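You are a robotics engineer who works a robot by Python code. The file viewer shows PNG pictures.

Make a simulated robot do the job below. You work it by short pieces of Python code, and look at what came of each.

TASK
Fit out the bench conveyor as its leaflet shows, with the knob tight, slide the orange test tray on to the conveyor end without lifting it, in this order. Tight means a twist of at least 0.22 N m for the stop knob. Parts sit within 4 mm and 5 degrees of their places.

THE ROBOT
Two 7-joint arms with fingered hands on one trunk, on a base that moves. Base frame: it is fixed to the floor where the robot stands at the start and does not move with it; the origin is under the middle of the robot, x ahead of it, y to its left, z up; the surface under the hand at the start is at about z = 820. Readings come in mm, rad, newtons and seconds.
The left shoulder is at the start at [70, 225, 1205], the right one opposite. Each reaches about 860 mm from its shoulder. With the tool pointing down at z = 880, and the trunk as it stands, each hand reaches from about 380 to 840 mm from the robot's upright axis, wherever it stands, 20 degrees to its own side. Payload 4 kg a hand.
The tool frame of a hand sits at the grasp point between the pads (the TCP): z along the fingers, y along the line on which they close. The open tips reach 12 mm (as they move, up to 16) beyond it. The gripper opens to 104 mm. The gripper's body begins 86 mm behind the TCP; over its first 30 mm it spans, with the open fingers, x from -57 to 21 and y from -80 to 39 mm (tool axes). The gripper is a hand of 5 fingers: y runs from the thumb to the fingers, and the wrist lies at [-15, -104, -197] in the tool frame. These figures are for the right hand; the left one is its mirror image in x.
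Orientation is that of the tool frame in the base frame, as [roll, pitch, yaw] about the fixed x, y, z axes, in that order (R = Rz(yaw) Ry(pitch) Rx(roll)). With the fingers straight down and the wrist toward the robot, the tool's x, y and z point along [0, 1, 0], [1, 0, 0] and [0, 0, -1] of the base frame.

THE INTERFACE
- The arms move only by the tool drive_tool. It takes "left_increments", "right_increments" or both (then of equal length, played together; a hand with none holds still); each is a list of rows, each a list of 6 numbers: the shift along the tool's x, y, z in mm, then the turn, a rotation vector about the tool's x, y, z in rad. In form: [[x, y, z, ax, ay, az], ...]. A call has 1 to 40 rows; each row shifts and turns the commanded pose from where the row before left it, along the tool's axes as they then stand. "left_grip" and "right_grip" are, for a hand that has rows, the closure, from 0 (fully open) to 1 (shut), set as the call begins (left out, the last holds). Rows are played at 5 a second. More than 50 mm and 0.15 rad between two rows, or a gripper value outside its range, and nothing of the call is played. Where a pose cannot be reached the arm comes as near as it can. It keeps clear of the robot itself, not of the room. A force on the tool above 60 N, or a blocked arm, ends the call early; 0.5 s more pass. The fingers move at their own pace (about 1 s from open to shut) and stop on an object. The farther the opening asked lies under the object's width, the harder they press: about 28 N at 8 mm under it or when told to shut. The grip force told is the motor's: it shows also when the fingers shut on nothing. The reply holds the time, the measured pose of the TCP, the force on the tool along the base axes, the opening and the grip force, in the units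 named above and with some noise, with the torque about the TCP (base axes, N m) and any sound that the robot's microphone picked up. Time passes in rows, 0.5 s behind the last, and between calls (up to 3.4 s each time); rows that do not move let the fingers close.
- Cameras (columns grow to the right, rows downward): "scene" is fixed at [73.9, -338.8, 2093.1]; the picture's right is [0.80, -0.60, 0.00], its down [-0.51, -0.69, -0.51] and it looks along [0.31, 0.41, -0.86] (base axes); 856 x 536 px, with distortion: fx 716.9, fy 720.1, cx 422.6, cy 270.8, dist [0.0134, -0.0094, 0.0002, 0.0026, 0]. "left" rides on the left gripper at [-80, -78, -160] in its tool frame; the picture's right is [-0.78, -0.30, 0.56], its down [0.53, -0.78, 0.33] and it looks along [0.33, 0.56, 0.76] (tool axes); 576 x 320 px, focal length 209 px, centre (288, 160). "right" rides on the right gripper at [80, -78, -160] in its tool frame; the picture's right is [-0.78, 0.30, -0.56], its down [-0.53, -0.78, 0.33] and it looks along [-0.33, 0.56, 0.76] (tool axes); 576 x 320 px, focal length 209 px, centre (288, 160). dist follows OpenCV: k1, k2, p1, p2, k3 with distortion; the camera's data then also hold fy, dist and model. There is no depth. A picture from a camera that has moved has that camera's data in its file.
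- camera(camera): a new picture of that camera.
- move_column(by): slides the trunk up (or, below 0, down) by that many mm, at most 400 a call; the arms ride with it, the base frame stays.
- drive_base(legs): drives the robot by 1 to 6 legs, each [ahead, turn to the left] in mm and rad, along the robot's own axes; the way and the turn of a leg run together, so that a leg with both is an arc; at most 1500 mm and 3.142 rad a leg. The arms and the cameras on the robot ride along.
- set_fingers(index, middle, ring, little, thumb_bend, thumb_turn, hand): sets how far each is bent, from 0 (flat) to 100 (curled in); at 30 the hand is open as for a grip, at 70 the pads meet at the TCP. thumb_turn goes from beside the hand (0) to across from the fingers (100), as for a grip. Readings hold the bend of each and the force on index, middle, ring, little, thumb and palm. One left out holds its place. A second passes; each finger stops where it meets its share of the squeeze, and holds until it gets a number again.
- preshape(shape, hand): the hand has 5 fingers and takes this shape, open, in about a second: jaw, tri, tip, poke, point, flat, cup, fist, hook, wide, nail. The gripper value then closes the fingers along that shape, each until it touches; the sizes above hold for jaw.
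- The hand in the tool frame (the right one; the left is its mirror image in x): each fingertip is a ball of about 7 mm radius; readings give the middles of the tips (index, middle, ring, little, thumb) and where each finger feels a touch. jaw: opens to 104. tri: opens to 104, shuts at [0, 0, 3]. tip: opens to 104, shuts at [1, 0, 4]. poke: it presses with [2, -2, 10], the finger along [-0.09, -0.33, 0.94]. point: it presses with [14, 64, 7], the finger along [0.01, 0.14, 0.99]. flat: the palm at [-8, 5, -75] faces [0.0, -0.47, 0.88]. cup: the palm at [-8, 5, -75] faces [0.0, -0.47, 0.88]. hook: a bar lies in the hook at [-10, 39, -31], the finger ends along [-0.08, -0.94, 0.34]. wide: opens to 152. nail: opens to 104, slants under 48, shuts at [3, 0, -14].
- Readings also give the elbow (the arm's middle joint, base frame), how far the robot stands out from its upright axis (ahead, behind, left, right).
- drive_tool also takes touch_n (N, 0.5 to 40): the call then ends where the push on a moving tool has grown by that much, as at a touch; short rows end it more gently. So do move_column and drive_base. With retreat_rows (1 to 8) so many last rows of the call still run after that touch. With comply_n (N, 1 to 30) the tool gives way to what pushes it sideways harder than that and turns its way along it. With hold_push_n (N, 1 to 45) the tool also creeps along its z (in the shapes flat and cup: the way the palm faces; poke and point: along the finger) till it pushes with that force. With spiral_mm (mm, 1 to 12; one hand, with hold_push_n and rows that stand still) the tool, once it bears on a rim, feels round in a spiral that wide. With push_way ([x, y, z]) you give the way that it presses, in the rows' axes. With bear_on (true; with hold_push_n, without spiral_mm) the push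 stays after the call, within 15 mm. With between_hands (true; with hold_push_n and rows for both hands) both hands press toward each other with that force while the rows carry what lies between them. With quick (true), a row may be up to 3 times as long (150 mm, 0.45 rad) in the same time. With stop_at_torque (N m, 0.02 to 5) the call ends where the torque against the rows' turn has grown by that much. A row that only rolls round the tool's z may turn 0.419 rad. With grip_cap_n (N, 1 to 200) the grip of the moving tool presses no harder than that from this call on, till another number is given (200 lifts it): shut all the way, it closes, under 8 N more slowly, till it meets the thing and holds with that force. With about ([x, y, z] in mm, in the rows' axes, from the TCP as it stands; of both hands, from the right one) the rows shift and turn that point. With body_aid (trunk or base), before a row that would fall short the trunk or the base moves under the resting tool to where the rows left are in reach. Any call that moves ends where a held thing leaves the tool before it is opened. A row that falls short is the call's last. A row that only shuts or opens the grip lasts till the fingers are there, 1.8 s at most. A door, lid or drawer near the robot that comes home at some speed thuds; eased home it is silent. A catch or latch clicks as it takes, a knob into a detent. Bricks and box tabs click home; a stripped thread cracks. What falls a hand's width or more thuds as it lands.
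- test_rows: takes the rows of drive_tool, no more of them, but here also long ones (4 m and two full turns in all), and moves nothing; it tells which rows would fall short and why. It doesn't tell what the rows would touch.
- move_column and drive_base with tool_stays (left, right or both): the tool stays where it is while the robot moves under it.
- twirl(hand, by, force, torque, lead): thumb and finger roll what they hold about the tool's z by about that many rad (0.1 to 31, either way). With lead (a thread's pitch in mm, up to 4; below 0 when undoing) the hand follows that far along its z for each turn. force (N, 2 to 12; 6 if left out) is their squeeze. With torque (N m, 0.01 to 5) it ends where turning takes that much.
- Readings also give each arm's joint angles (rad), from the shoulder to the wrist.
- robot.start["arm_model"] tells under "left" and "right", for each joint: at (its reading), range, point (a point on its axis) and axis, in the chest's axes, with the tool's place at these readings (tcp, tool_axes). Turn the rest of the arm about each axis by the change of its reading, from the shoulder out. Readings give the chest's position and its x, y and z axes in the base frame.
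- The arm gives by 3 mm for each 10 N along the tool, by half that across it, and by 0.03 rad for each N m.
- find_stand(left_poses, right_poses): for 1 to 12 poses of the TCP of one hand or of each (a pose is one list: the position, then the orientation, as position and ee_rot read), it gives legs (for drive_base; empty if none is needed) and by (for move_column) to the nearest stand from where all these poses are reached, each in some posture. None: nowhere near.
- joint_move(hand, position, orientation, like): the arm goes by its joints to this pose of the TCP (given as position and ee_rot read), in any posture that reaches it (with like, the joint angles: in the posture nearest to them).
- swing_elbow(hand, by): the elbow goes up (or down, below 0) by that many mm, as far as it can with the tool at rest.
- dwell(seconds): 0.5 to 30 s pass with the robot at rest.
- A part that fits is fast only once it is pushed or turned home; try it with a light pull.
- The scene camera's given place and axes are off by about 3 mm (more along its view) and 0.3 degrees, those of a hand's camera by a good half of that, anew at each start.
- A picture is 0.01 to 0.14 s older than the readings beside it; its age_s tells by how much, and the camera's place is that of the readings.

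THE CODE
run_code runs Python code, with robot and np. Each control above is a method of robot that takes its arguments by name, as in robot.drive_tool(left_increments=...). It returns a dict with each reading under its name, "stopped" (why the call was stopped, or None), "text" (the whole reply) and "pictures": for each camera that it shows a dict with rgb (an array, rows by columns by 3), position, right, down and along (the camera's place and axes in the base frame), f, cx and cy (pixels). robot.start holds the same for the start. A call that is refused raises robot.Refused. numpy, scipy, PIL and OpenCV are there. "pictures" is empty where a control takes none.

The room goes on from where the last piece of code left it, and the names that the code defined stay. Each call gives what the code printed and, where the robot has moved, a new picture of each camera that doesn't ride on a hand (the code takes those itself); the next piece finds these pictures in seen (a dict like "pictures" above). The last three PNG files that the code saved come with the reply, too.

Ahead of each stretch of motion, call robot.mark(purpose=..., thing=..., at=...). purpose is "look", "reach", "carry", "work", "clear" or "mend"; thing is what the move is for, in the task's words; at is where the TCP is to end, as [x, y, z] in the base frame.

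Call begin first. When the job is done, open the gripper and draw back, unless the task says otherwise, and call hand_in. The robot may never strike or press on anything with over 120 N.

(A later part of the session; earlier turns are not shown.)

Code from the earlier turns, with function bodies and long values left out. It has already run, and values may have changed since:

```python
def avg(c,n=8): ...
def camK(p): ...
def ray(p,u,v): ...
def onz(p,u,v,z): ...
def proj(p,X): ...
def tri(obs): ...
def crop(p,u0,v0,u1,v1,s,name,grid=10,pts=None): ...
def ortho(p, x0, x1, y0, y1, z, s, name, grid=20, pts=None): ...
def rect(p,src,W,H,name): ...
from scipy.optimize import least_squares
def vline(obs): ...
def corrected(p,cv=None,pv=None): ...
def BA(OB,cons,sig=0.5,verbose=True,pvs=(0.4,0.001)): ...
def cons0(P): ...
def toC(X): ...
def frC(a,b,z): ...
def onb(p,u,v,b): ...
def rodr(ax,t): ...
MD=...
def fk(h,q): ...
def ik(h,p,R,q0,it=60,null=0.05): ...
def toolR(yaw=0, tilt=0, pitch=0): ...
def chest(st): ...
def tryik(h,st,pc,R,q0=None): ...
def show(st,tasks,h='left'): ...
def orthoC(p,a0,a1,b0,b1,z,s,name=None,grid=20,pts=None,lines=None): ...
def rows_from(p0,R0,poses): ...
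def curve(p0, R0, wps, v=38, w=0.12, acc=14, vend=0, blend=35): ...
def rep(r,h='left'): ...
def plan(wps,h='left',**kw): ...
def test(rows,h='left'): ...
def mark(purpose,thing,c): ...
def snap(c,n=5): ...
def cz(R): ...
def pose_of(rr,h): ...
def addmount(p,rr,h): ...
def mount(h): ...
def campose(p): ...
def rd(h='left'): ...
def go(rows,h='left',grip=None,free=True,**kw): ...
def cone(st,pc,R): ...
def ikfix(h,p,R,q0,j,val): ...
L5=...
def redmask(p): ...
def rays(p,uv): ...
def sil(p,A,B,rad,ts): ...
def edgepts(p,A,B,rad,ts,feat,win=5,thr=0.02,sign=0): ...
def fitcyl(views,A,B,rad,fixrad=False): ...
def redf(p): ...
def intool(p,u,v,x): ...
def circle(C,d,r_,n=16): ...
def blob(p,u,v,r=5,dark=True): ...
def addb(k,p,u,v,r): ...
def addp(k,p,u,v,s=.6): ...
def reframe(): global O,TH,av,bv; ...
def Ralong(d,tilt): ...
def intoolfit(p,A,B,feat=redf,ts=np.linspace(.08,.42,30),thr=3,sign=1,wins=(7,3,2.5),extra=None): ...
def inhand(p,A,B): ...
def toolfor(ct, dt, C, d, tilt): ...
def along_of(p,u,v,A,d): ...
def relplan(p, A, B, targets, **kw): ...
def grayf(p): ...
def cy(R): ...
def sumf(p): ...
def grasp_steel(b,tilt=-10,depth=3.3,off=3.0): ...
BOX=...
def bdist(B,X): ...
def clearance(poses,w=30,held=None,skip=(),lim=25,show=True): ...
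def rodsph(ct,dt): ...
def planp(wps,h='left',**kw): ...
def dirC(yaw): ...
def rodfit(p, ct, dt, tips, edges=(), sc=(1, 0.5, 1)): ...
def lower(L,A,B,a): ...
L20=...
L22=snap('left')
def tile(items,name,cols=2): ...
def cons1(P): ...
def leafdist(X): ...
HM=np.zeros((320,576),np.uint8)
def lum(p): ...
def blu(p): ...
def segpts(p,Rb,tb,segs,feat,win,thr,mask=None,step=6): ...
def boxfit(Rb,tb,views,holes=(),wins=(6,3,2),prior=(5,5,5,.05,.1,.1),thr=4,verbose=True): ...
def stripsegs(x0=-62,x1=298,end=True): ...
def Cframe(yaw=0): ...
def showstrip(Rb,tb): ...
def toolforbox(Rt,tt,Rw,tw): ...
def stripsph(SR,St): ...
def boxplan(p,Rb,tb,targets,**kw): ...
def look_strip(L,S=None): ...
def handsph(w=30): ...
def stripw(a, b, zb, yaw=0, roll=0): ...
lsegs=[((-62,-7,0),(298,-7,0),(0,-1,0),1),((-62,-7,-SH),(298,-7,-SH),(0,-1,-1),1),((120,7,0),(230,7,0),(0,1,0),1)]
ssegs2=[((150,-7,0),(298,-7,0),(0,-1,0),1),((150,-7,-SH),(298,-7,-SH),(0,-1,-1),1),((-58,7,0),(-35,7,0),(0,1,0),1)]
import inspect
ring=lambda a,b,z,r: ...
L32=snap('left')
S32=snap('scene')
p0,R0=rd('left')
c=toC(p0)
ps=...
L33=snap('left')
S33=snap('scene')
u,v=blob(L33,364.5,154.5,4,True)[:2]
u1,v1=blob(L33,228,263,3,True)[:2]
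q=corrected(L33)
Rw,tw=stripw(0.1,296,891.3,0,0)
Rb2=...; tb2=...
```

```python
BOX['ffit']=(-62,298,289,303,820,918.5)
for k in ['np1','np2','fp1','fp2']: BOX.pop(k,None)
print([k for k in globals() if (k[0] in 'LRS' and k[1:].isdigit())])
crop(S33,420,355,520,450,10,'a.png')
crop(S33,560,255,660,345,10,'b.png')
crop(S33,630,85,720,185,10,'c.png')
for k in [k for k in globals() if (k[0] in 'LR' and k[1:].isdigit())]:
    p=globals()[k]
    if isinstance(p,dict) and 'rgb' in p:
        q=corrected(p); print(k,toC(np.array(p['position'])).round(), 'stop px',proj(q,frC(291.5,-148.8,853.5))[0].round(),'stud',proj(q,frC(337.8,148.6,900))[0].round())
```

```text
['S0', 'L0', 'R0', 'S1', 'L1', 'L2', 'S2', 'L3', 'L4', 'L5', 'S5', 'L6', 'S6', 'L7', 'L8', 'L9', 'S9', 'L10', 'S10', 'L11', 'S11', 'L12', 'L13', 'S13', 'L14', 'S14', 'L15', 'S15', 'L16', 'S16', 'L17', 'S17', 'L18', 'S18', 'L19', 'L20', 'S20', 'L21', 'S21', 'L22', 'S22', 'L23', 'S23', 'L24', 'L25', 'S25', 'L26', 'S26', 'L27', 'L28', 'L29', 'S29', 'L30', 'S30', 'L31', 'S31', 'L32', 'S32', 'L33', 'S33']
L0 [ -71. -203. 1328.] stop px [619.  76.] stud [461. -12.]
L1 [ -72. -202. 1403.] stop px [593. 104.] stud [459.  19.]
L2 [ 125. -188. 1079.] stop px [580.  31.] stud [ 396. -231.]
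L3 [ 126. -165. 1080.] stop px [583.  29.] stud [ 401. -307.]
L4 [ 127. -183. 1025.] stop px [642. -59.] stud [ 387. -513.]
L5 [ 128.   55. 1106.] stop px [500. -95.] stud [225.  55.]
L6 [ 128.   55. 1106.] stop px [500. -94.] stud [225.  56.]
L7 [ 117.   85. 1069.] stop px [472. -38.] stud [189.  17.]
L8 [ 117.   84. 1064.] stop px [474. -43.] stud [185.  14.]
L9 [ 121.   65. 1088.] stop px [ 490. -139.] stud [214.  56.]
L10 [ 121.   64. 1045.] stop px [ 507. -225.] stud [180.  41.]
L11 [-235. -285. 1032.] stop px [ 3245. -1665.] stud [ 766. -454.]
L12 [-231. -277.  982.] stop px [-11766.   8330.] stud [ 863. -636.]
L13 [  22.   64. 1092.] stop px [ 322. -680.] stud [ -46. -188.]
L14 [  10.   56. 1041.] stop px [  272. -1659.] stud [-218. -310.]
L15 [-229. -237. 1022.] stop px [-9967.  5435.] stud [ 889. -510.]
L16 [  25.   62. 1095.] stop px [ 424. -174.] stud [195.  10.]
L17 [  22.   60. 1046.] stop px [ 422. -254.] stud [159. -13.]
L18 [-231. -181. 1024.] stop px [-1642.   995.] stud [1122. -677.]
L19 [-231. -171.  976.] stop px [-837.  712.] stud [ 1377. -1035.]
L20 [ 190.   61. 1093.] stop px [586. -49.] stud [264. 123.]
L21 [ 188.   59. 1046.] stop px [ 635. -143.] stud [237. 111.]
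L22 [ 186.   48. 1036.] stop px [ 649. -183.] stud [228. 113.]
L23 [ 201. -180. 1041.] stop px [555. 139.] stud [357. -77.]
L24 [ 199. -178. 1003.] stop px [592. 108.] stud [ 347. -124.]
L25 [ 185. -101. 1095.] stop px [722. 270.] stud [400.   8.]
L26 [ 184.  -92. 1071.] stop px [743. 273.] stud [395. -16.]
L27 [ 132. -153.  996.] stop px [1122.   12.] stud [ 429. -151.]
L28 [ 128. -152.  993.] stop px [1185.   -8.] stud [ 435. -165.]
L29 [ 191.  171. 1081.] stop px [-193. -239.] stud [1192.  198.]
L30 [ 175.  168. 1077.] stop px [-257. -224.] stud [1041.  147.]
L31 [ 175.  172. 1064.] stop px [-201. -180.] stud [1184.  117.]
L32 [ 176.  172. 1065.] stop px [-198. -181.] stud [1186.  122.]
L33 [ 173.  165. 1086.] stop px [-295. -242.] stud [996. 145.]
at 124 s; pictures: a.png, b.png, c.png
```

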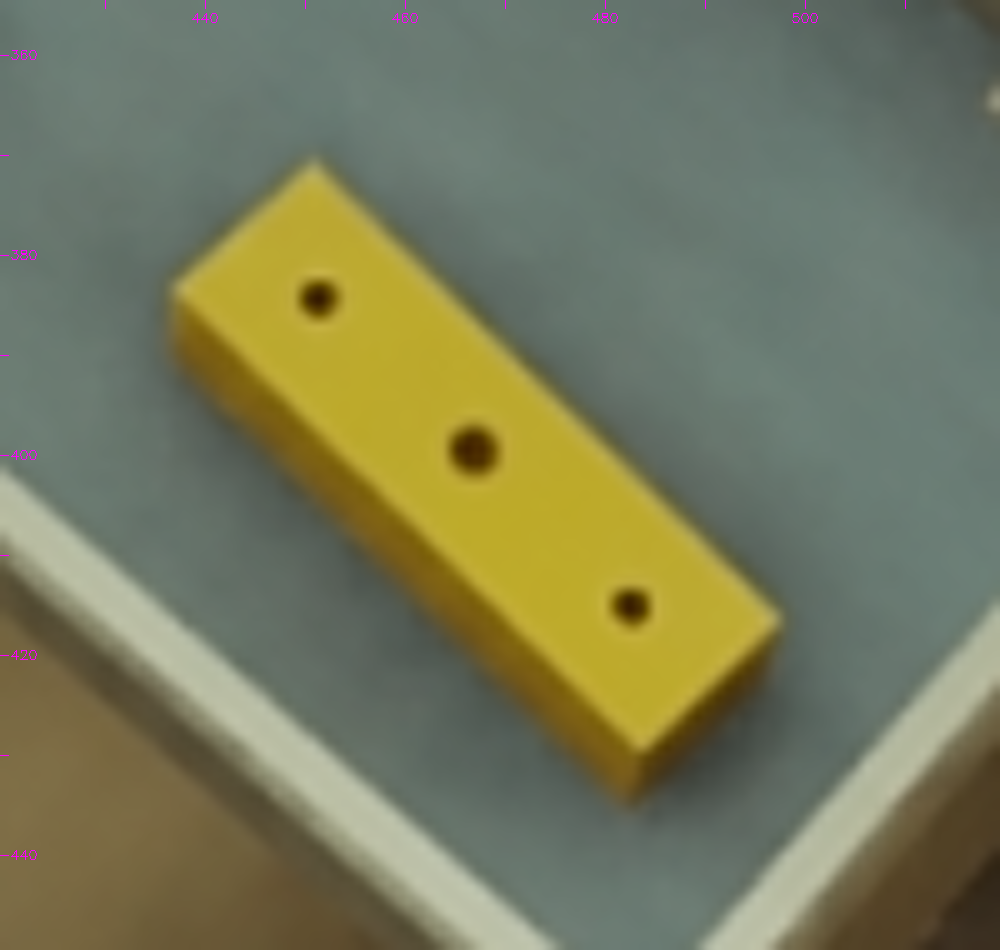

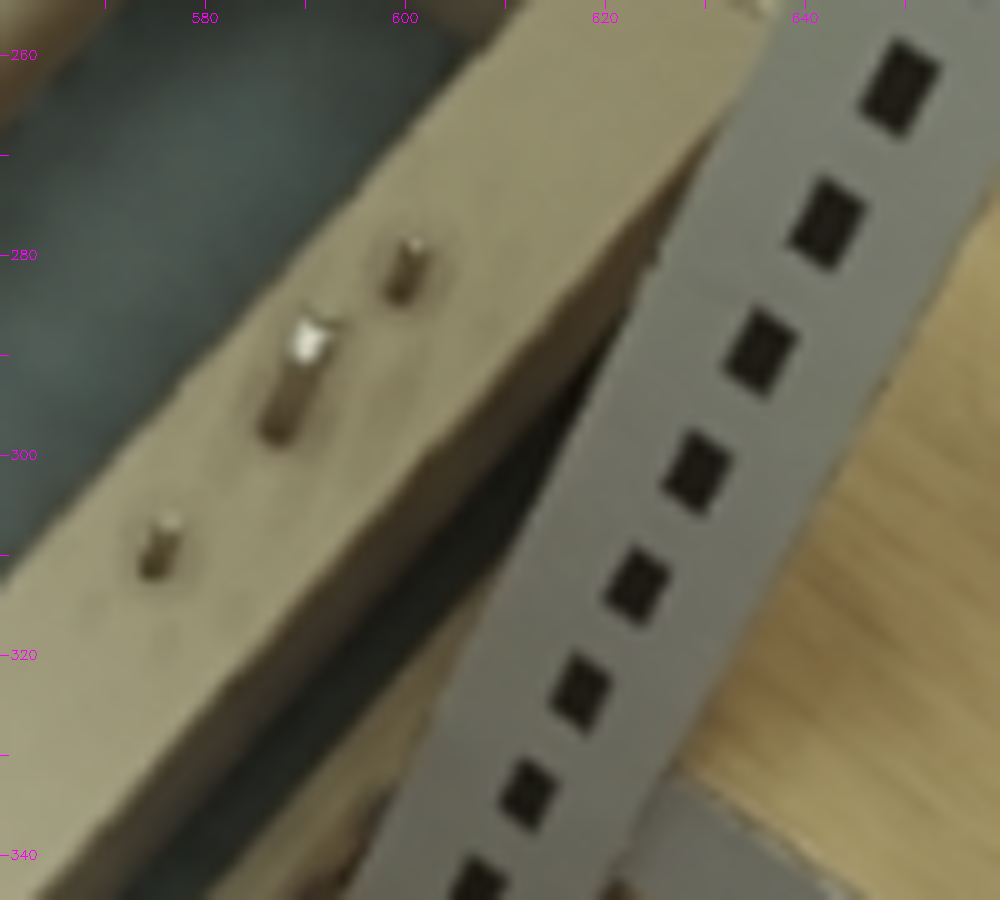

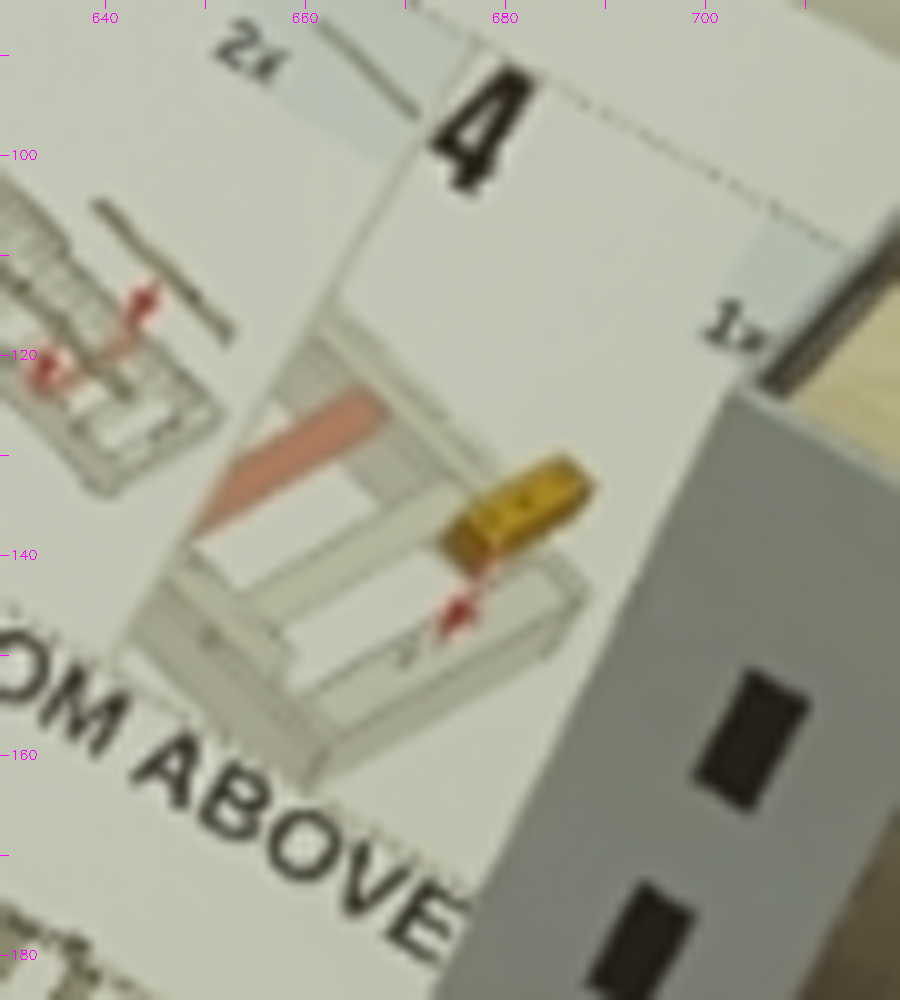

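```python
crop(L20,0,0,576,320,2,'a.png')
crop(L22,180,40,330,190,7,'b.png')
crop(S33,440,85,530,165,11,'c.png')
for nm,uv in dict(c1=(451,370.3),c2=(436.6,383.6),c3=(483.7,430),c4=(497.9,416.5),h1=(451.4,384.3),h2=(466.9,399.6),h3=(482.6,415.2)).items():
    print(nm,toC(onz(corrected(S33),*uv,853.5)).round(1))
```

```text
c1 [ 233.  -124.9  853.5]
c2 [ 230.4 -162.4  853.5]
c3 [ 350.  -171.7  853.5]
c4 [ 353.1 -135.6  853.5]
h1 [ 251.5 -145.2  853.5]
h2 [ 291.5 -148.6  853.5]
h3 [ 331.3 -152.1  853.5]
at 124 s; pictures: a.png, b.png, c.png
```

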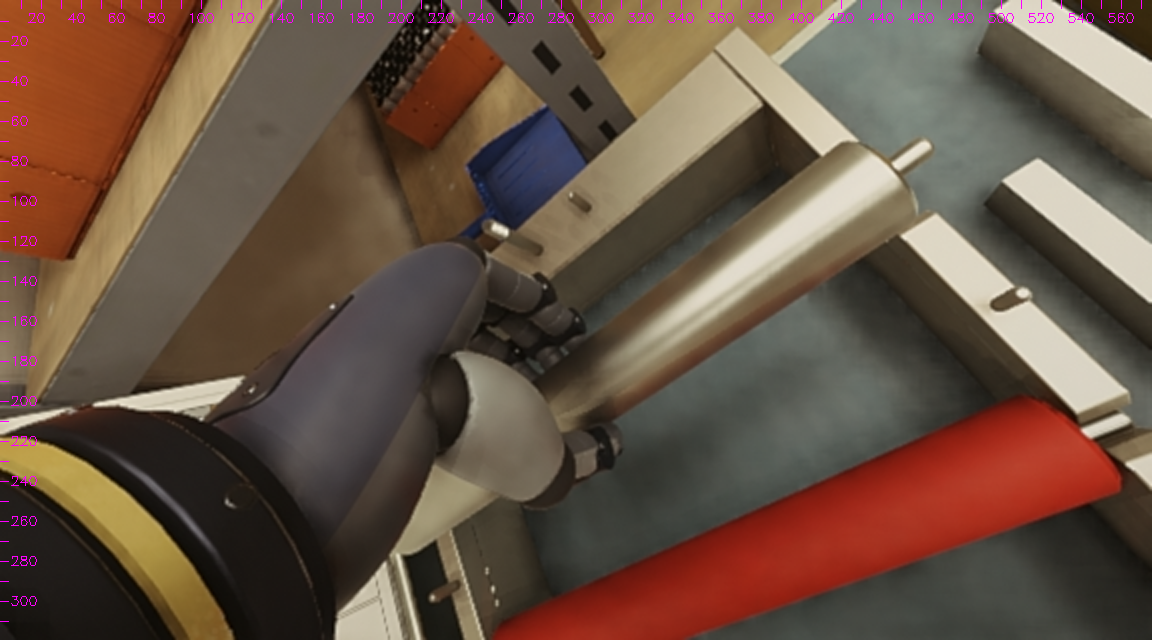

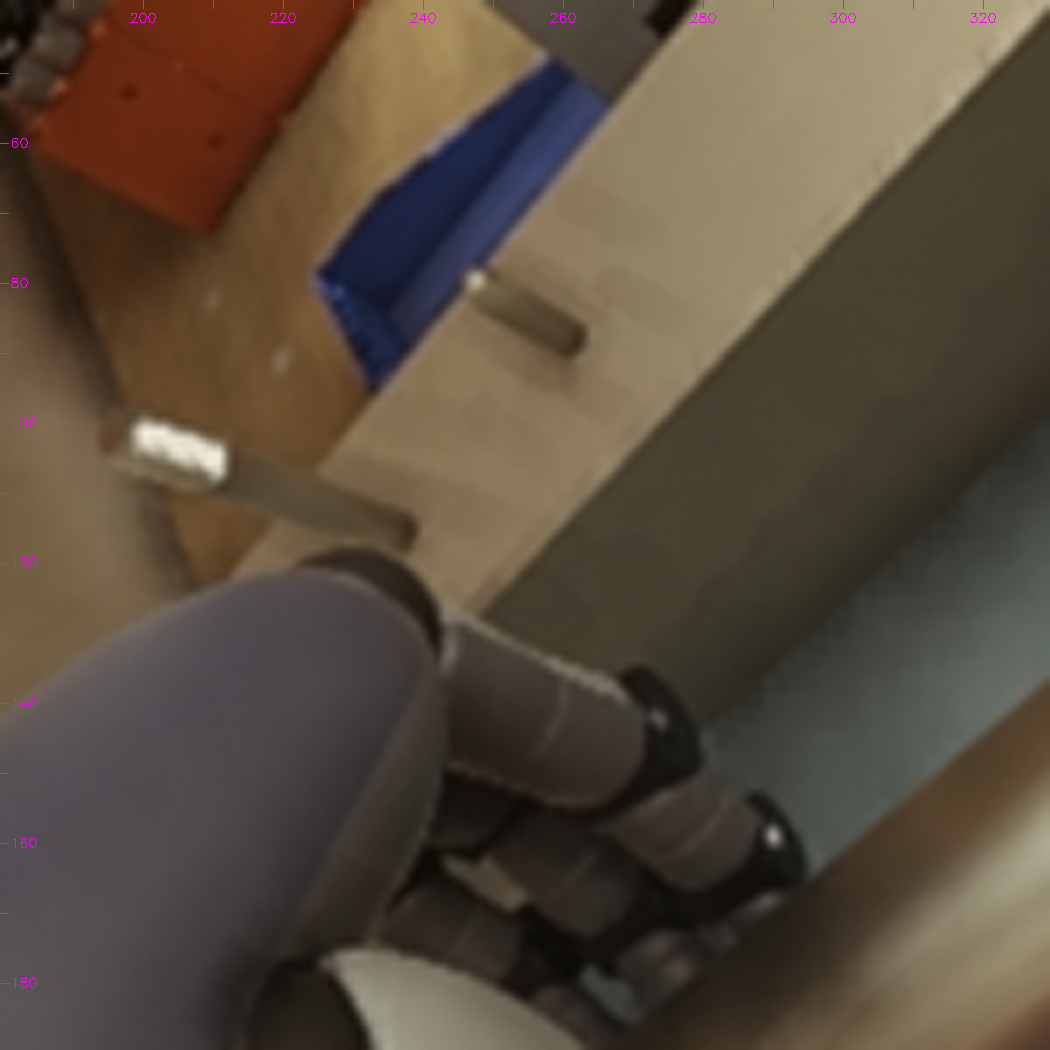

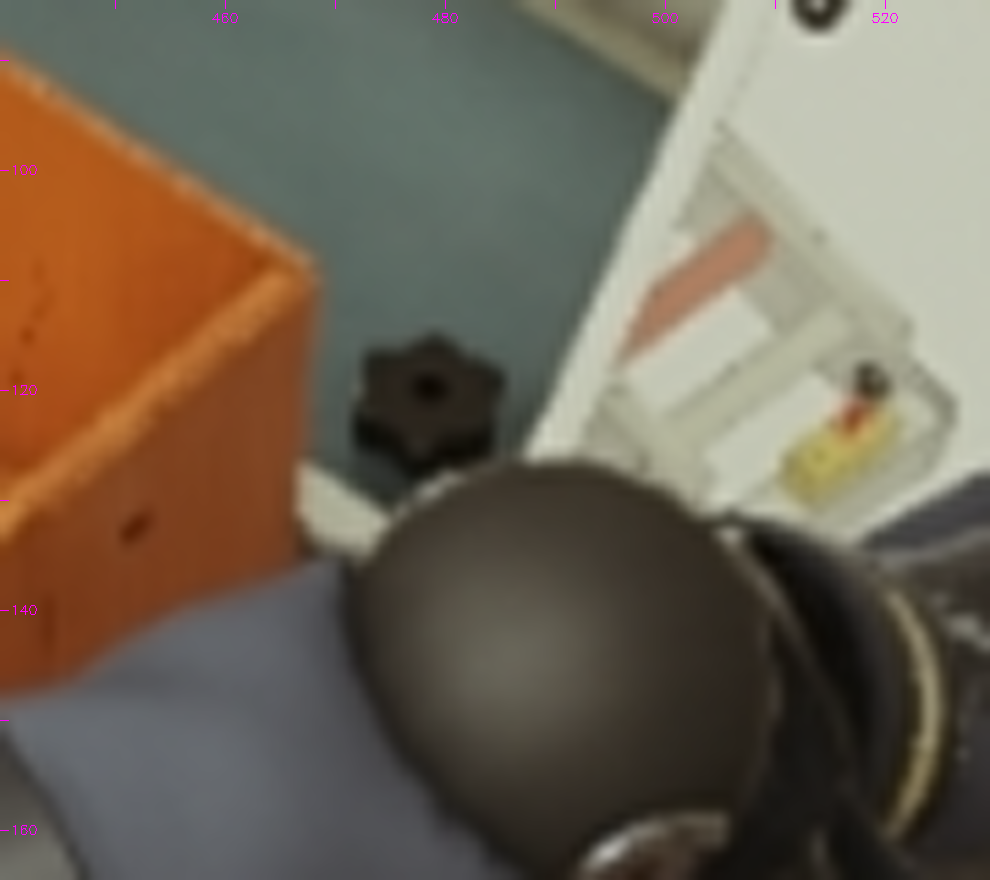

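```python
def lineb(p,a,z,bs=np.arange(60,420,20)):
    q=corrected(p); return [proj(q,frC(a,b,z))[0] for b in bs]
ims=[]
for i,p in enumerate([L20,L22,L5]):
    pts=lineb(p,408,1035)+lineb(p,408,985)
    crop(p,0,0,330,260,3.5,'abc'[i]+'.png',pts=pts)
```

```text
at 124 s; pictures: a.png, b.png, c.png
```

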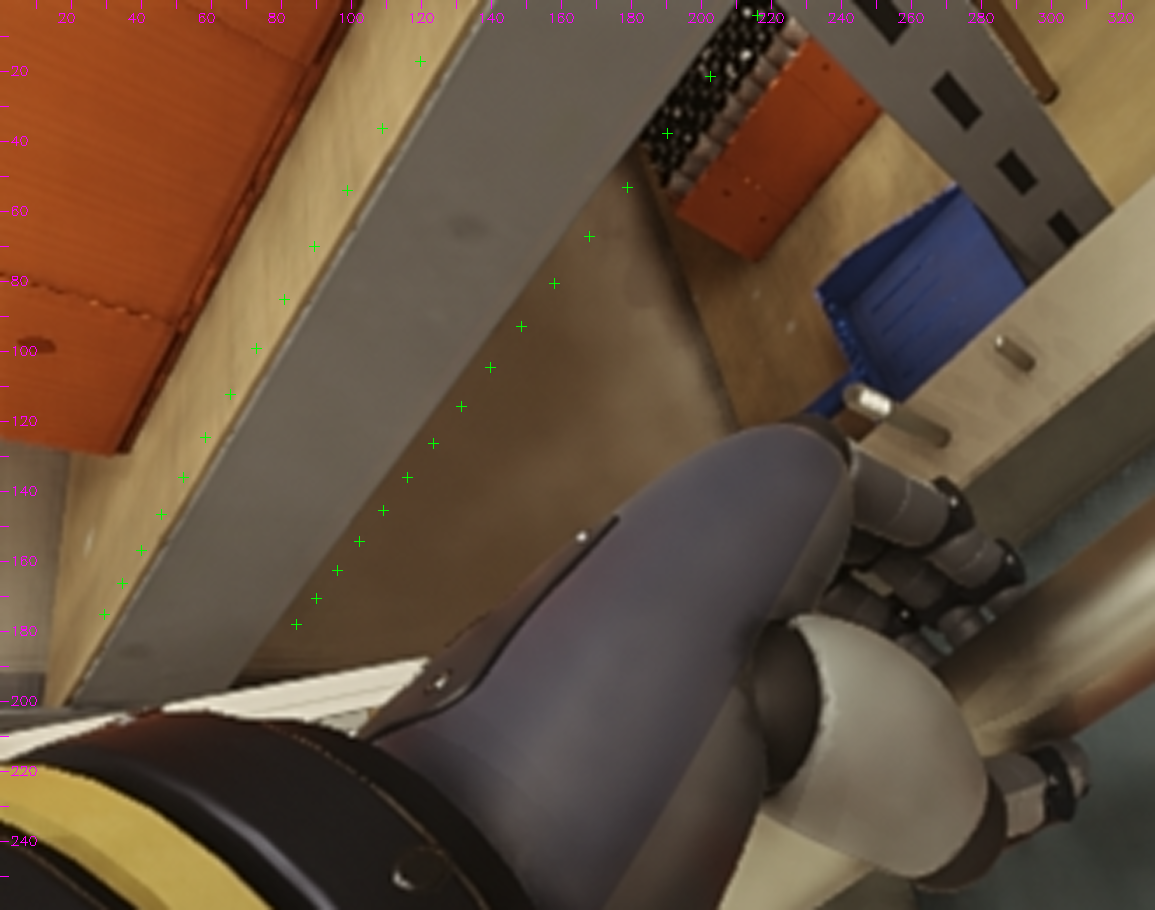

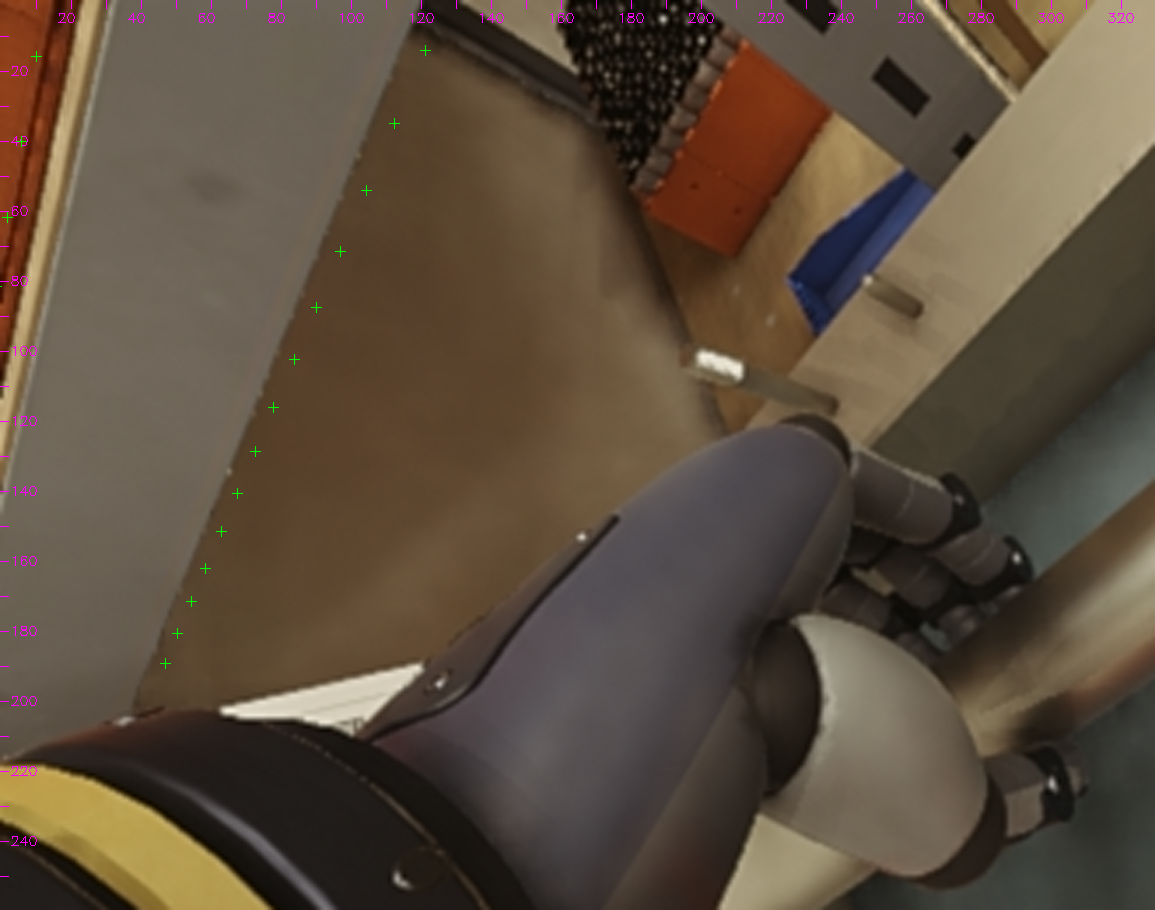

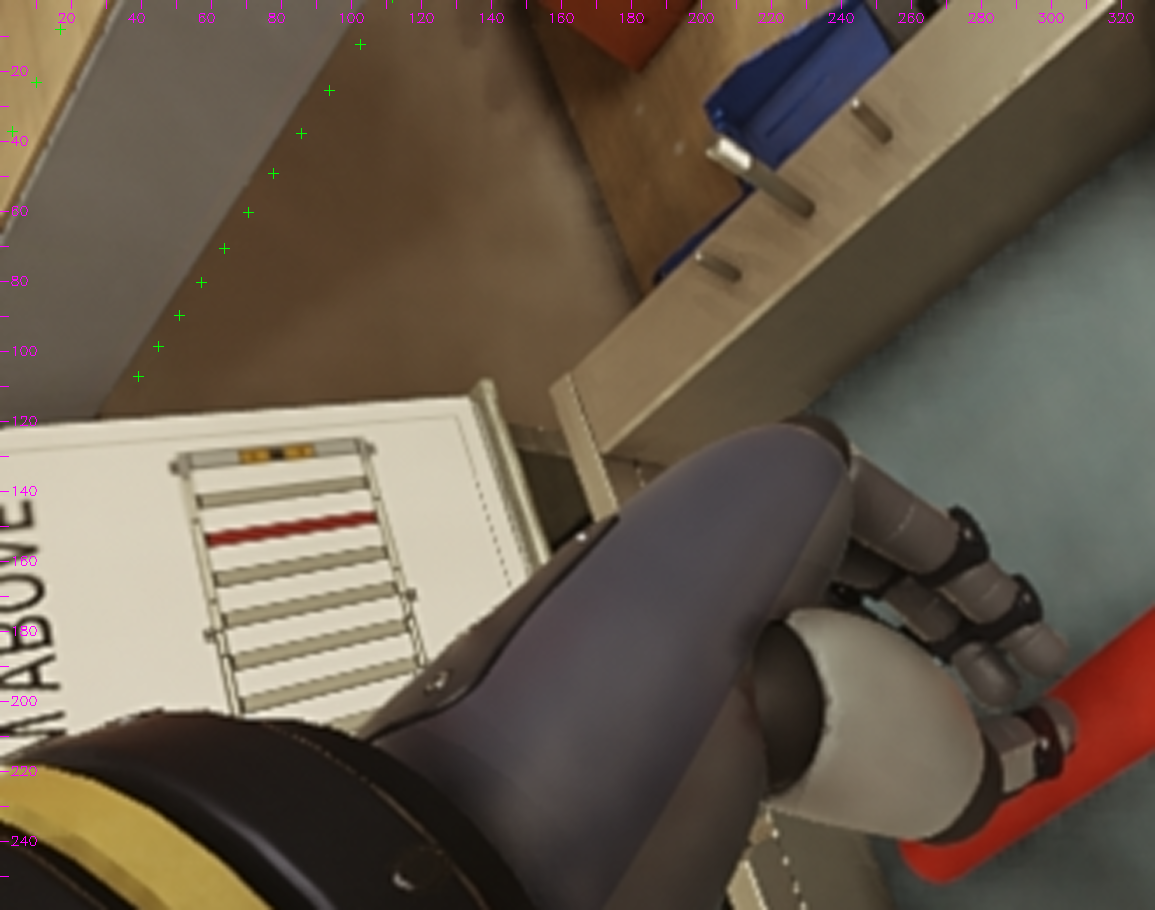

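```python
def fitline(obs):
    # line along b at (a0+s*(b-200), z0)
    def f(x):
        res=[]
        for p,u,v in obs:
            q=corrected(p); A=proj(q,frC(x[0]-x[2]*100,100,x[1]))[0]; B=proj(q,frC(x[0]+x[2]*100,300,x[1]))[0]
            d=(B-A)/np.linalg.norm(B-A); res.append(d[0]*(v-A[1])-d[1]*(u-A[0]))
        return res
    s=least_squares(f,[410,1000,0]); return s.x.round(3),np.round(s.fun,1)
print('low',fitline([(L20,210,0),(L20,181,41.5),(L20,66,195),(L22,116.5,7),(L22,38,202),(L22,65.5,134),(L5,104,0),(L5,27.5,118)]))
print('top',fitline([(L20,139.5,0),(L20,21,200),(L22,31,0),(L22,0,146),(L5,34,0),(L5,0,69.5)]))
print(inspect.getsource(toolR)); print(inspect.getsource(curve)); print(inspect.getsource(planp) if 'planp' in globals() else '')
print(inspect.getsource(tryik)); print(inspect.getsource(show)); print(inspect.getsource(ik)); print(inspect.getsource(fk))
```

```text
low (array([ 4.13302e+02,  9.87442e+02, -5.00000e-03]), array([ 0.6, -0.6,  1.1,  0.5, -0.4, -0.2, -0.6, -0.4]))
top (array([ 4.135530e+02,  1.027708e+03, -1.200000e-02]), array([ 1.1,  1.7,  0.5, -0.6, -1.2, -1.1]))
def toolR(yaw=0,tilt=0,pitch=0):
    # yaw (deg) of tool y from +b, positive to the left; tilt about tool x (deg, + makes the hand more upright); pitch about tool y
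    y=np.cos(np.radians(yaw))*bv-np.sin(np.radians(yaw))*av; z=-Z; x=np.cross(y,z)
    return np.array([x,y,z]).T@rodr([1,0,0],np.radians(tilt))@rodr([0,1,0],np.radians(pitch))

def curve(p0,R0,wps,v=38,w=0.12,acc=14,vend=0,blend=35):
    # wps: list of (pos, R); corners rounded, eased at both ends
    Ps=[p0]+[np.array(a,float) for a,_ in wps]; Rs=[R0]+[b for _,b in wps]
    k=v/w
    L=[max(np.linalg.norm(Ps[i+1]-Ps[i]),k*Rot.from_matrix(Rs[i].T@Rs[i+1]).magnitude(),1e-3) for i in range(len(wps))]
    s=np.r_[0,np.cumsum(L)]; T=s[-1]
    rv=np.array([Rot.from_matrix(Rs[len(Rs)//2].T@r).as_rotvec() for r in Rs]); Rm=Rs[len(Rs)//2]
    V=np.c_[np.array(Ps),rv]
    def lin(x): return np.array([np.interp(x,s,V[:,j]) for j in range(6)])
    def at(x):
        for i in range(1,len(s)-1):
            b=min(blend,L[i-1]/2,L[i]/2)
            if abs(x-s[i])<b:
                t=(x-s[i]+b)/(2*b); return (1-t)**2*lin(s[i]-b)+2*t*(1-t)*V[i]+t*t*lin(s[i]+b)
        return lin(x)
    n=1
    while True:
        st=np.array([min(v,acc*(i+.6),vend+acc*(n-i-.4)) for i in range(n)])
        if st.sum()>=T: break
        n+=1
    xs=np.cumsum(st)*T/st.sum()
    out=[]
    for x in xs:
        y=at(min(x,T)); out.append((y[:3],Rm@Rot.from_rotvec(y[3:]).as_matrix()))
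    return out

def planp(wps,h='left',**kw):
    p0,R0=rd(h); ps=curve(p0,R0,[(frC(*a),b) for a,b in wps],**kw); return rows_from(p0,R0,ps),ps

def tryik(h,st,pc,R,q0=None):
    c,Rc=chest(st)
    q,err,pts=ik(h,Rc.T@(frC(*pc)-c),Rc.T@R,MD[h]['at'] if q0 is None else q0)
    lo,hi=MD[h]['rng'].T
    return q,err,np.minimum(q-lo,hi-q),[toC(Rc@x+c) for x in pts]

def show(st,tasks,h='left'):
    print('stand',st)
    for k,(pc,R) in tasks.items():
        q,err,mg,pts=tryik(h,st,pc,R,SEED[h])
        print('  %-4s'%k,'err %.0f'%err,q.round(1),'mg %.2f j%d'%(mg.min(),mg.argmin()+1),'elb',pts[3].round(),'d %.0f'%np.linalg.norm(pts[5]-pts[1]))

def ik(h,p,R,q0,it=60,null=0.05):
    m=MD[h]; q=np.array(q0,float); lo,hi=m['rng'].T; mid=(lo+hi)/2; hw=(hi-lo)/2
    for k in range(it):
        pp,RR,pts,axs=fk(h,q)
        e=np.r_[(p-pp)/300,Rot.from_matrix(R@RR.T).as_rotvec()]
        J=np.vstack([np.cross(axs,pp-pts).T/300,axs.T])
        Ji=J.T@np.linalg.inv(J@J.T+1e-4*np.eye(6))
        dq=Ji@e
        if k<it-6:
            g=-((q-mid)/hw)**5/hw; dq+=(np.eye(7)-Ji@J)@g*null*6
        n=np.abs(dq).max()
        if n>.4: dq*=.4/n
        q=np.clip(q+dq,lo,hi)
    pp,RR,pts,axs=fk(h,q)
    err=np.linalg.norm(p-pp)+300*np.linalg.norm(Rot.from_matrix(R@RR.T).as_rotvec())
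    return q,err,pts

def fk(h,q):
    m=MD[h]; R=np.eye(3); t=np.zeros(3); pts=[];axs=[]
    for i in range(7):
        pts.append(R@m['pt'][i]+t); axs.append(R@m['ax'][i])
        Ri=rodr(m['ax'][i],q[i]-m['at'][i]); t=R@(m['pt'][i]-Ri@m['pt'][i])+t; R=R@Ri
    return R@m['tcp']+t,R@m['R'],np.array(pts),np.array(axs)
at 124 s; pictures: none, as the robot has not moved
```

```python
BOX['shelf']=(413,1300,55,500,985,1505); BOX['post']=(408,450,50,95,0,1505)
BOX['stop0']=(229,355,-173,-124,820,853.5)
Rp=toolR(-4.8,0,0)
rows,ps=planp([((125,255,975),toolR(-8,10,0)),((215,20,975),toolR(-8,5,0)),((280,-135,935),Rp),((291.8,-148.7,885),Rp)],v=44,w=.1,acc=14)
print(len(rows)); test(rows); clearance(ps,w=22,lim=25)
mark('reach','yellow stop',[291.8,-148.7,840])
r=go(rows)
r=robot.preshape(shape='tri',hand='left'); rep(r,'left'); print(r['left_bend'],r['left_fingertips'])
L34=snap('left'); S34=snap('scene')
crop(L34,0,0,576,320,2,'a.png')
```

```text
note: reading/camera differ [1.5 1.8 1.5]
18
18 rows: every row is in reach
left fingertips at the last pose, as now bent (base frame): [[429.0, -18.0, 881.0], [425.0, -3.0, 881.0], [421.0, 12.0, 885.0], [419.0, 27.0, 897.0], [391.0, -16.0, 882.0]]
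   ('hand', 'ffit') (np.float64(20.9), 0, [11.0, 18.0, 4.0])
   ('hand', 'leaf') (np.float64(16.2), 0, [10.0, 30.0, -7.0])
   ('hand', 'stop0') (np.float64(21.0), 17, [-6.0, 18.0, 4.0])
t 128.4 stop None | C [ 290.6 -149.6  885.5] F [-0.5  0.4 -0.4] M [ 0.03  0.   -0.02] w 22.3 gf 0.1 ff [0.1, 0.1, 0.0, 0.0, 0.0, 0.0] elb [ -22. -275.  975.] q [0.155, 0.353, -0.82, 2.178, -0.274, -1.822, 1.199]
    ["left joints allow a turn about the tool's z of: [5.061, -0.698]"]
t 129.3 stop None | C [ 290.5 -149.5  885.8] F [ 0.8 -0.1  0.6] M [-0.01  0.01  0.  ] w 97.5 gf 0.0 ff [0.1, 0.1, 0.1, 0.0, 0.1, 0.0] elb [ -22. -275.  975.] q [0.155, 0.354, -0.82, 2.178, -0.274, -1.822, 1.199]
[32.0, 32.0, 93.0, 93.0, 34.0, 98.0] [[-7.8, 55.6, 3.8], [8.5, 54.8, 5.3], [25.0, -7.6, -51.0], [36.6, -9.0, -57.0], [0.2, -57.5, 2.2]]
at 133 s; pictures: scene, a.png
```

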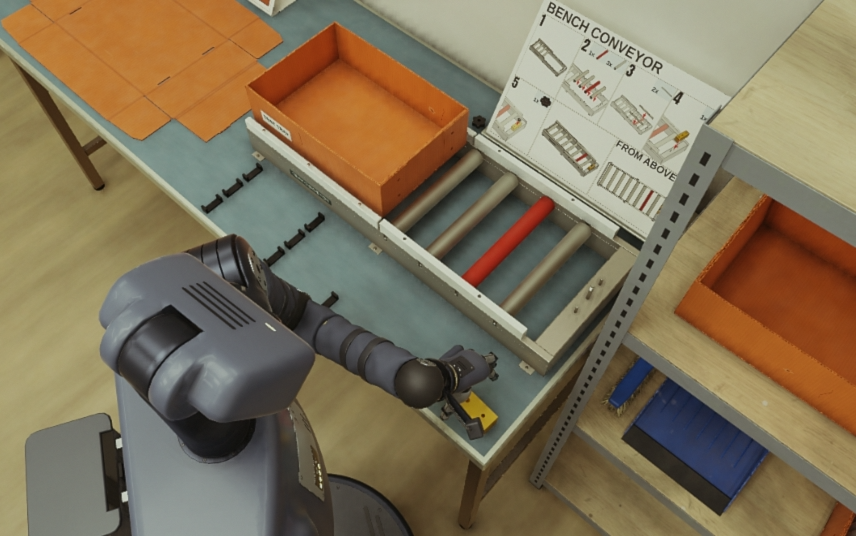

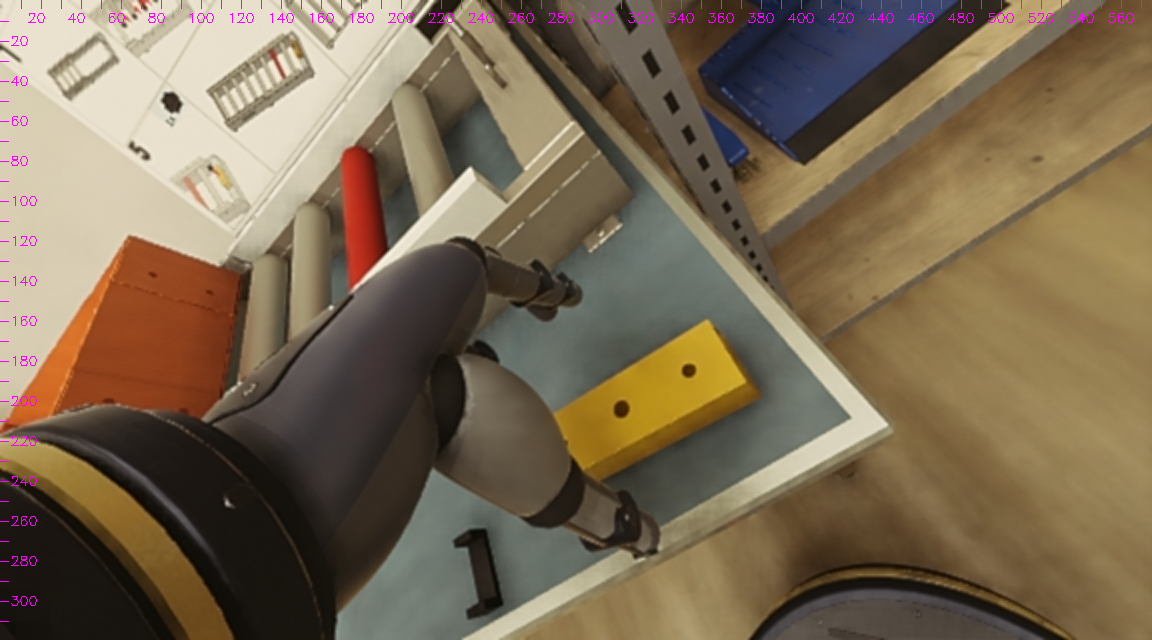

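```python
h2=blob(L34,310.5,204,5,True)[:2]; h3=blob(L34,344.3,185,5,True)[:2]; print(h2,h3)
q=corrected(L34)
print(toC(onz(q,*h2,853.5)).round(1),toC(onz(q,*h3,853.5)).round(1))
for a,b in [(h2,blob(S33,466.9,399.6,4,True)[:2]),(h3,blob(S33,482.6,415.2,4,True)[:2])]:
    X=tri([(q,*a),(corrected(S33),*b)]); print(X if not isinstance(X,np.ndarray) else toC(X).round(1), toC(X[0]).round(1) if isinstance(X,tuple) else '')
crop(L34,260,140,400,260,8,'a.png')
print(MD['left']['rng'])
```

```text
(np.float64(310.21), np.float64(204.17)) (np.float64(343.96), np.float64(184.86))
[ 289.5 -149.6  853.5] [ 329.6 -153.   853.5]
(array([412.87249437, -18.61781377, 859.6823068 ]), [array([-0., -1.]), array([-0.5,  0.2])]) [ 292.3 -151.4  859.7]
(array([422.77370605, -53.69298962, 842.8856563 ]), [array([ 0.7, -0.4]), array([-0.3, -0.3])]) [ 328.6 -148.6  842.9]
[[-1.15192  2.96706]
 [-0.40143  2.56563]
 [-2.56563  2.56563]
 [ 0.03491  2.51327]
 [-2.86234  2.86234]
 [-2.00713  2.00713]
 [-3.00197  3.00197]]
at 133 s; pictures: a.png
```

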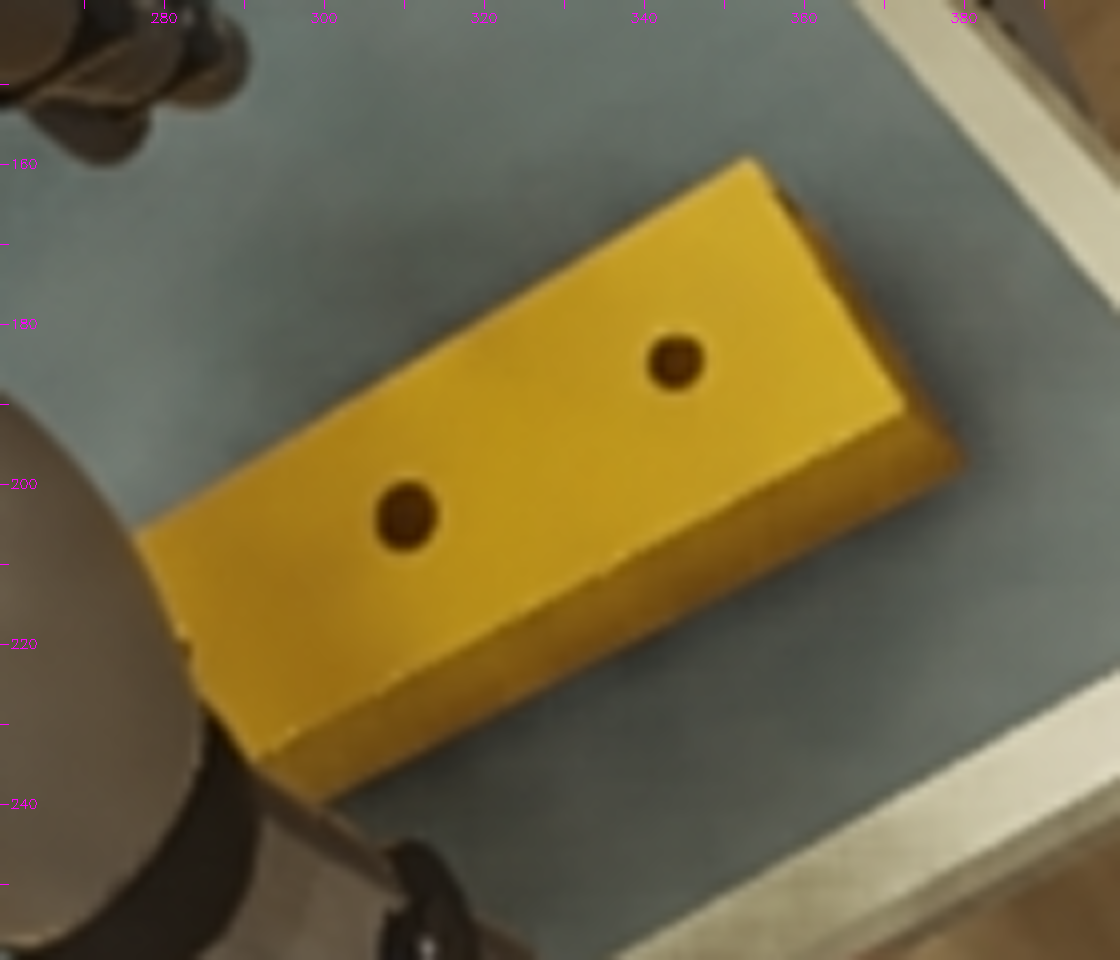

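```python
rows,ps=planp([((289.9,-149.3,841),Rp)],v=22,acc=10)
test(rows); clearance(ps,w=60,lim=15,skip=('stop0',))
mark('reach','yellow stop',[289.9,-149.3,841])
r=go(rows,grip=0.42,touch_n=None) if False else go(rows,grip=0.42)
L35=snap('left')
r=go([[0]*6],grip=1,grip_cap_n=18,free=False)
print(r['left_bend'],r['left_fingertips'],r['left_touch'])
L36=snap('left'); S36=snap('scene')
crop(L35,200,80,440,290,4,'a.png');crop(L36,200,80,440,290,4,'b.png')
```

```text
5 rows: every row is in reach
left fingertips at the last pose, as now bent (base frame): [[473.0, -17.0, 837.0], [473.0, 0.0, 836.0], [405.0, 8.0, 895.0], [403.0, 19.0, 902.0], [357.0, -22.0, 839.0]]
   ('hand', 'table') (np.float64(9.5), 4, [-6.0, 37.0, 4.0])
t 137.4 stop None | C [ 289.7 -147.   840.7] F [ 0.  -0.3  1.1] M [0.02 0.03 0.02] w 58.0 gf 0.0 ff [0.0, 0.1, 0.1, 0.0, 0.0, 0.1] elb [ -36. -282.  971.] q [0.108, 0.379, -0.846, 2.073, -0.297, -1.684, 1.269]
    ["left joints allow a turn about the tool's z of: [5.061, -0.873]"]
t 139.5 stop None | C [ 289.8 -147.1  840.6] F [-0.6 -0.8 -0.8] M [-0.03  0.03  0.01] w 30.3 gf 18.2 ff [9.4, 7.8, 0.0, 0.0, 17.2, 0.0] elb [ -36. -282.  971.] q [0.108, 0.379, -0.846, 2.073, -0.297, -1.684, 1.269]
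    ["left joints allow a turn about the tool's z of: [5.061, -0.873]"]
[59.0, 59.0, 99.0, 100.0, 57.0, 100.0] [[-8.8, 22.1, 3.0], [9.1, 21.8, 3.5], [25.2, -7.0, -61.2], [35.2, -7.5, -67.3], [0.0, -24.4, 2.9]] [[-9.4, 17.3, 4.1], [8.8, 17.2, 3.7], None, None, [0.0, -19.3, 2.9]]
at 139 s; pictures: scene, a.png, b.png
```

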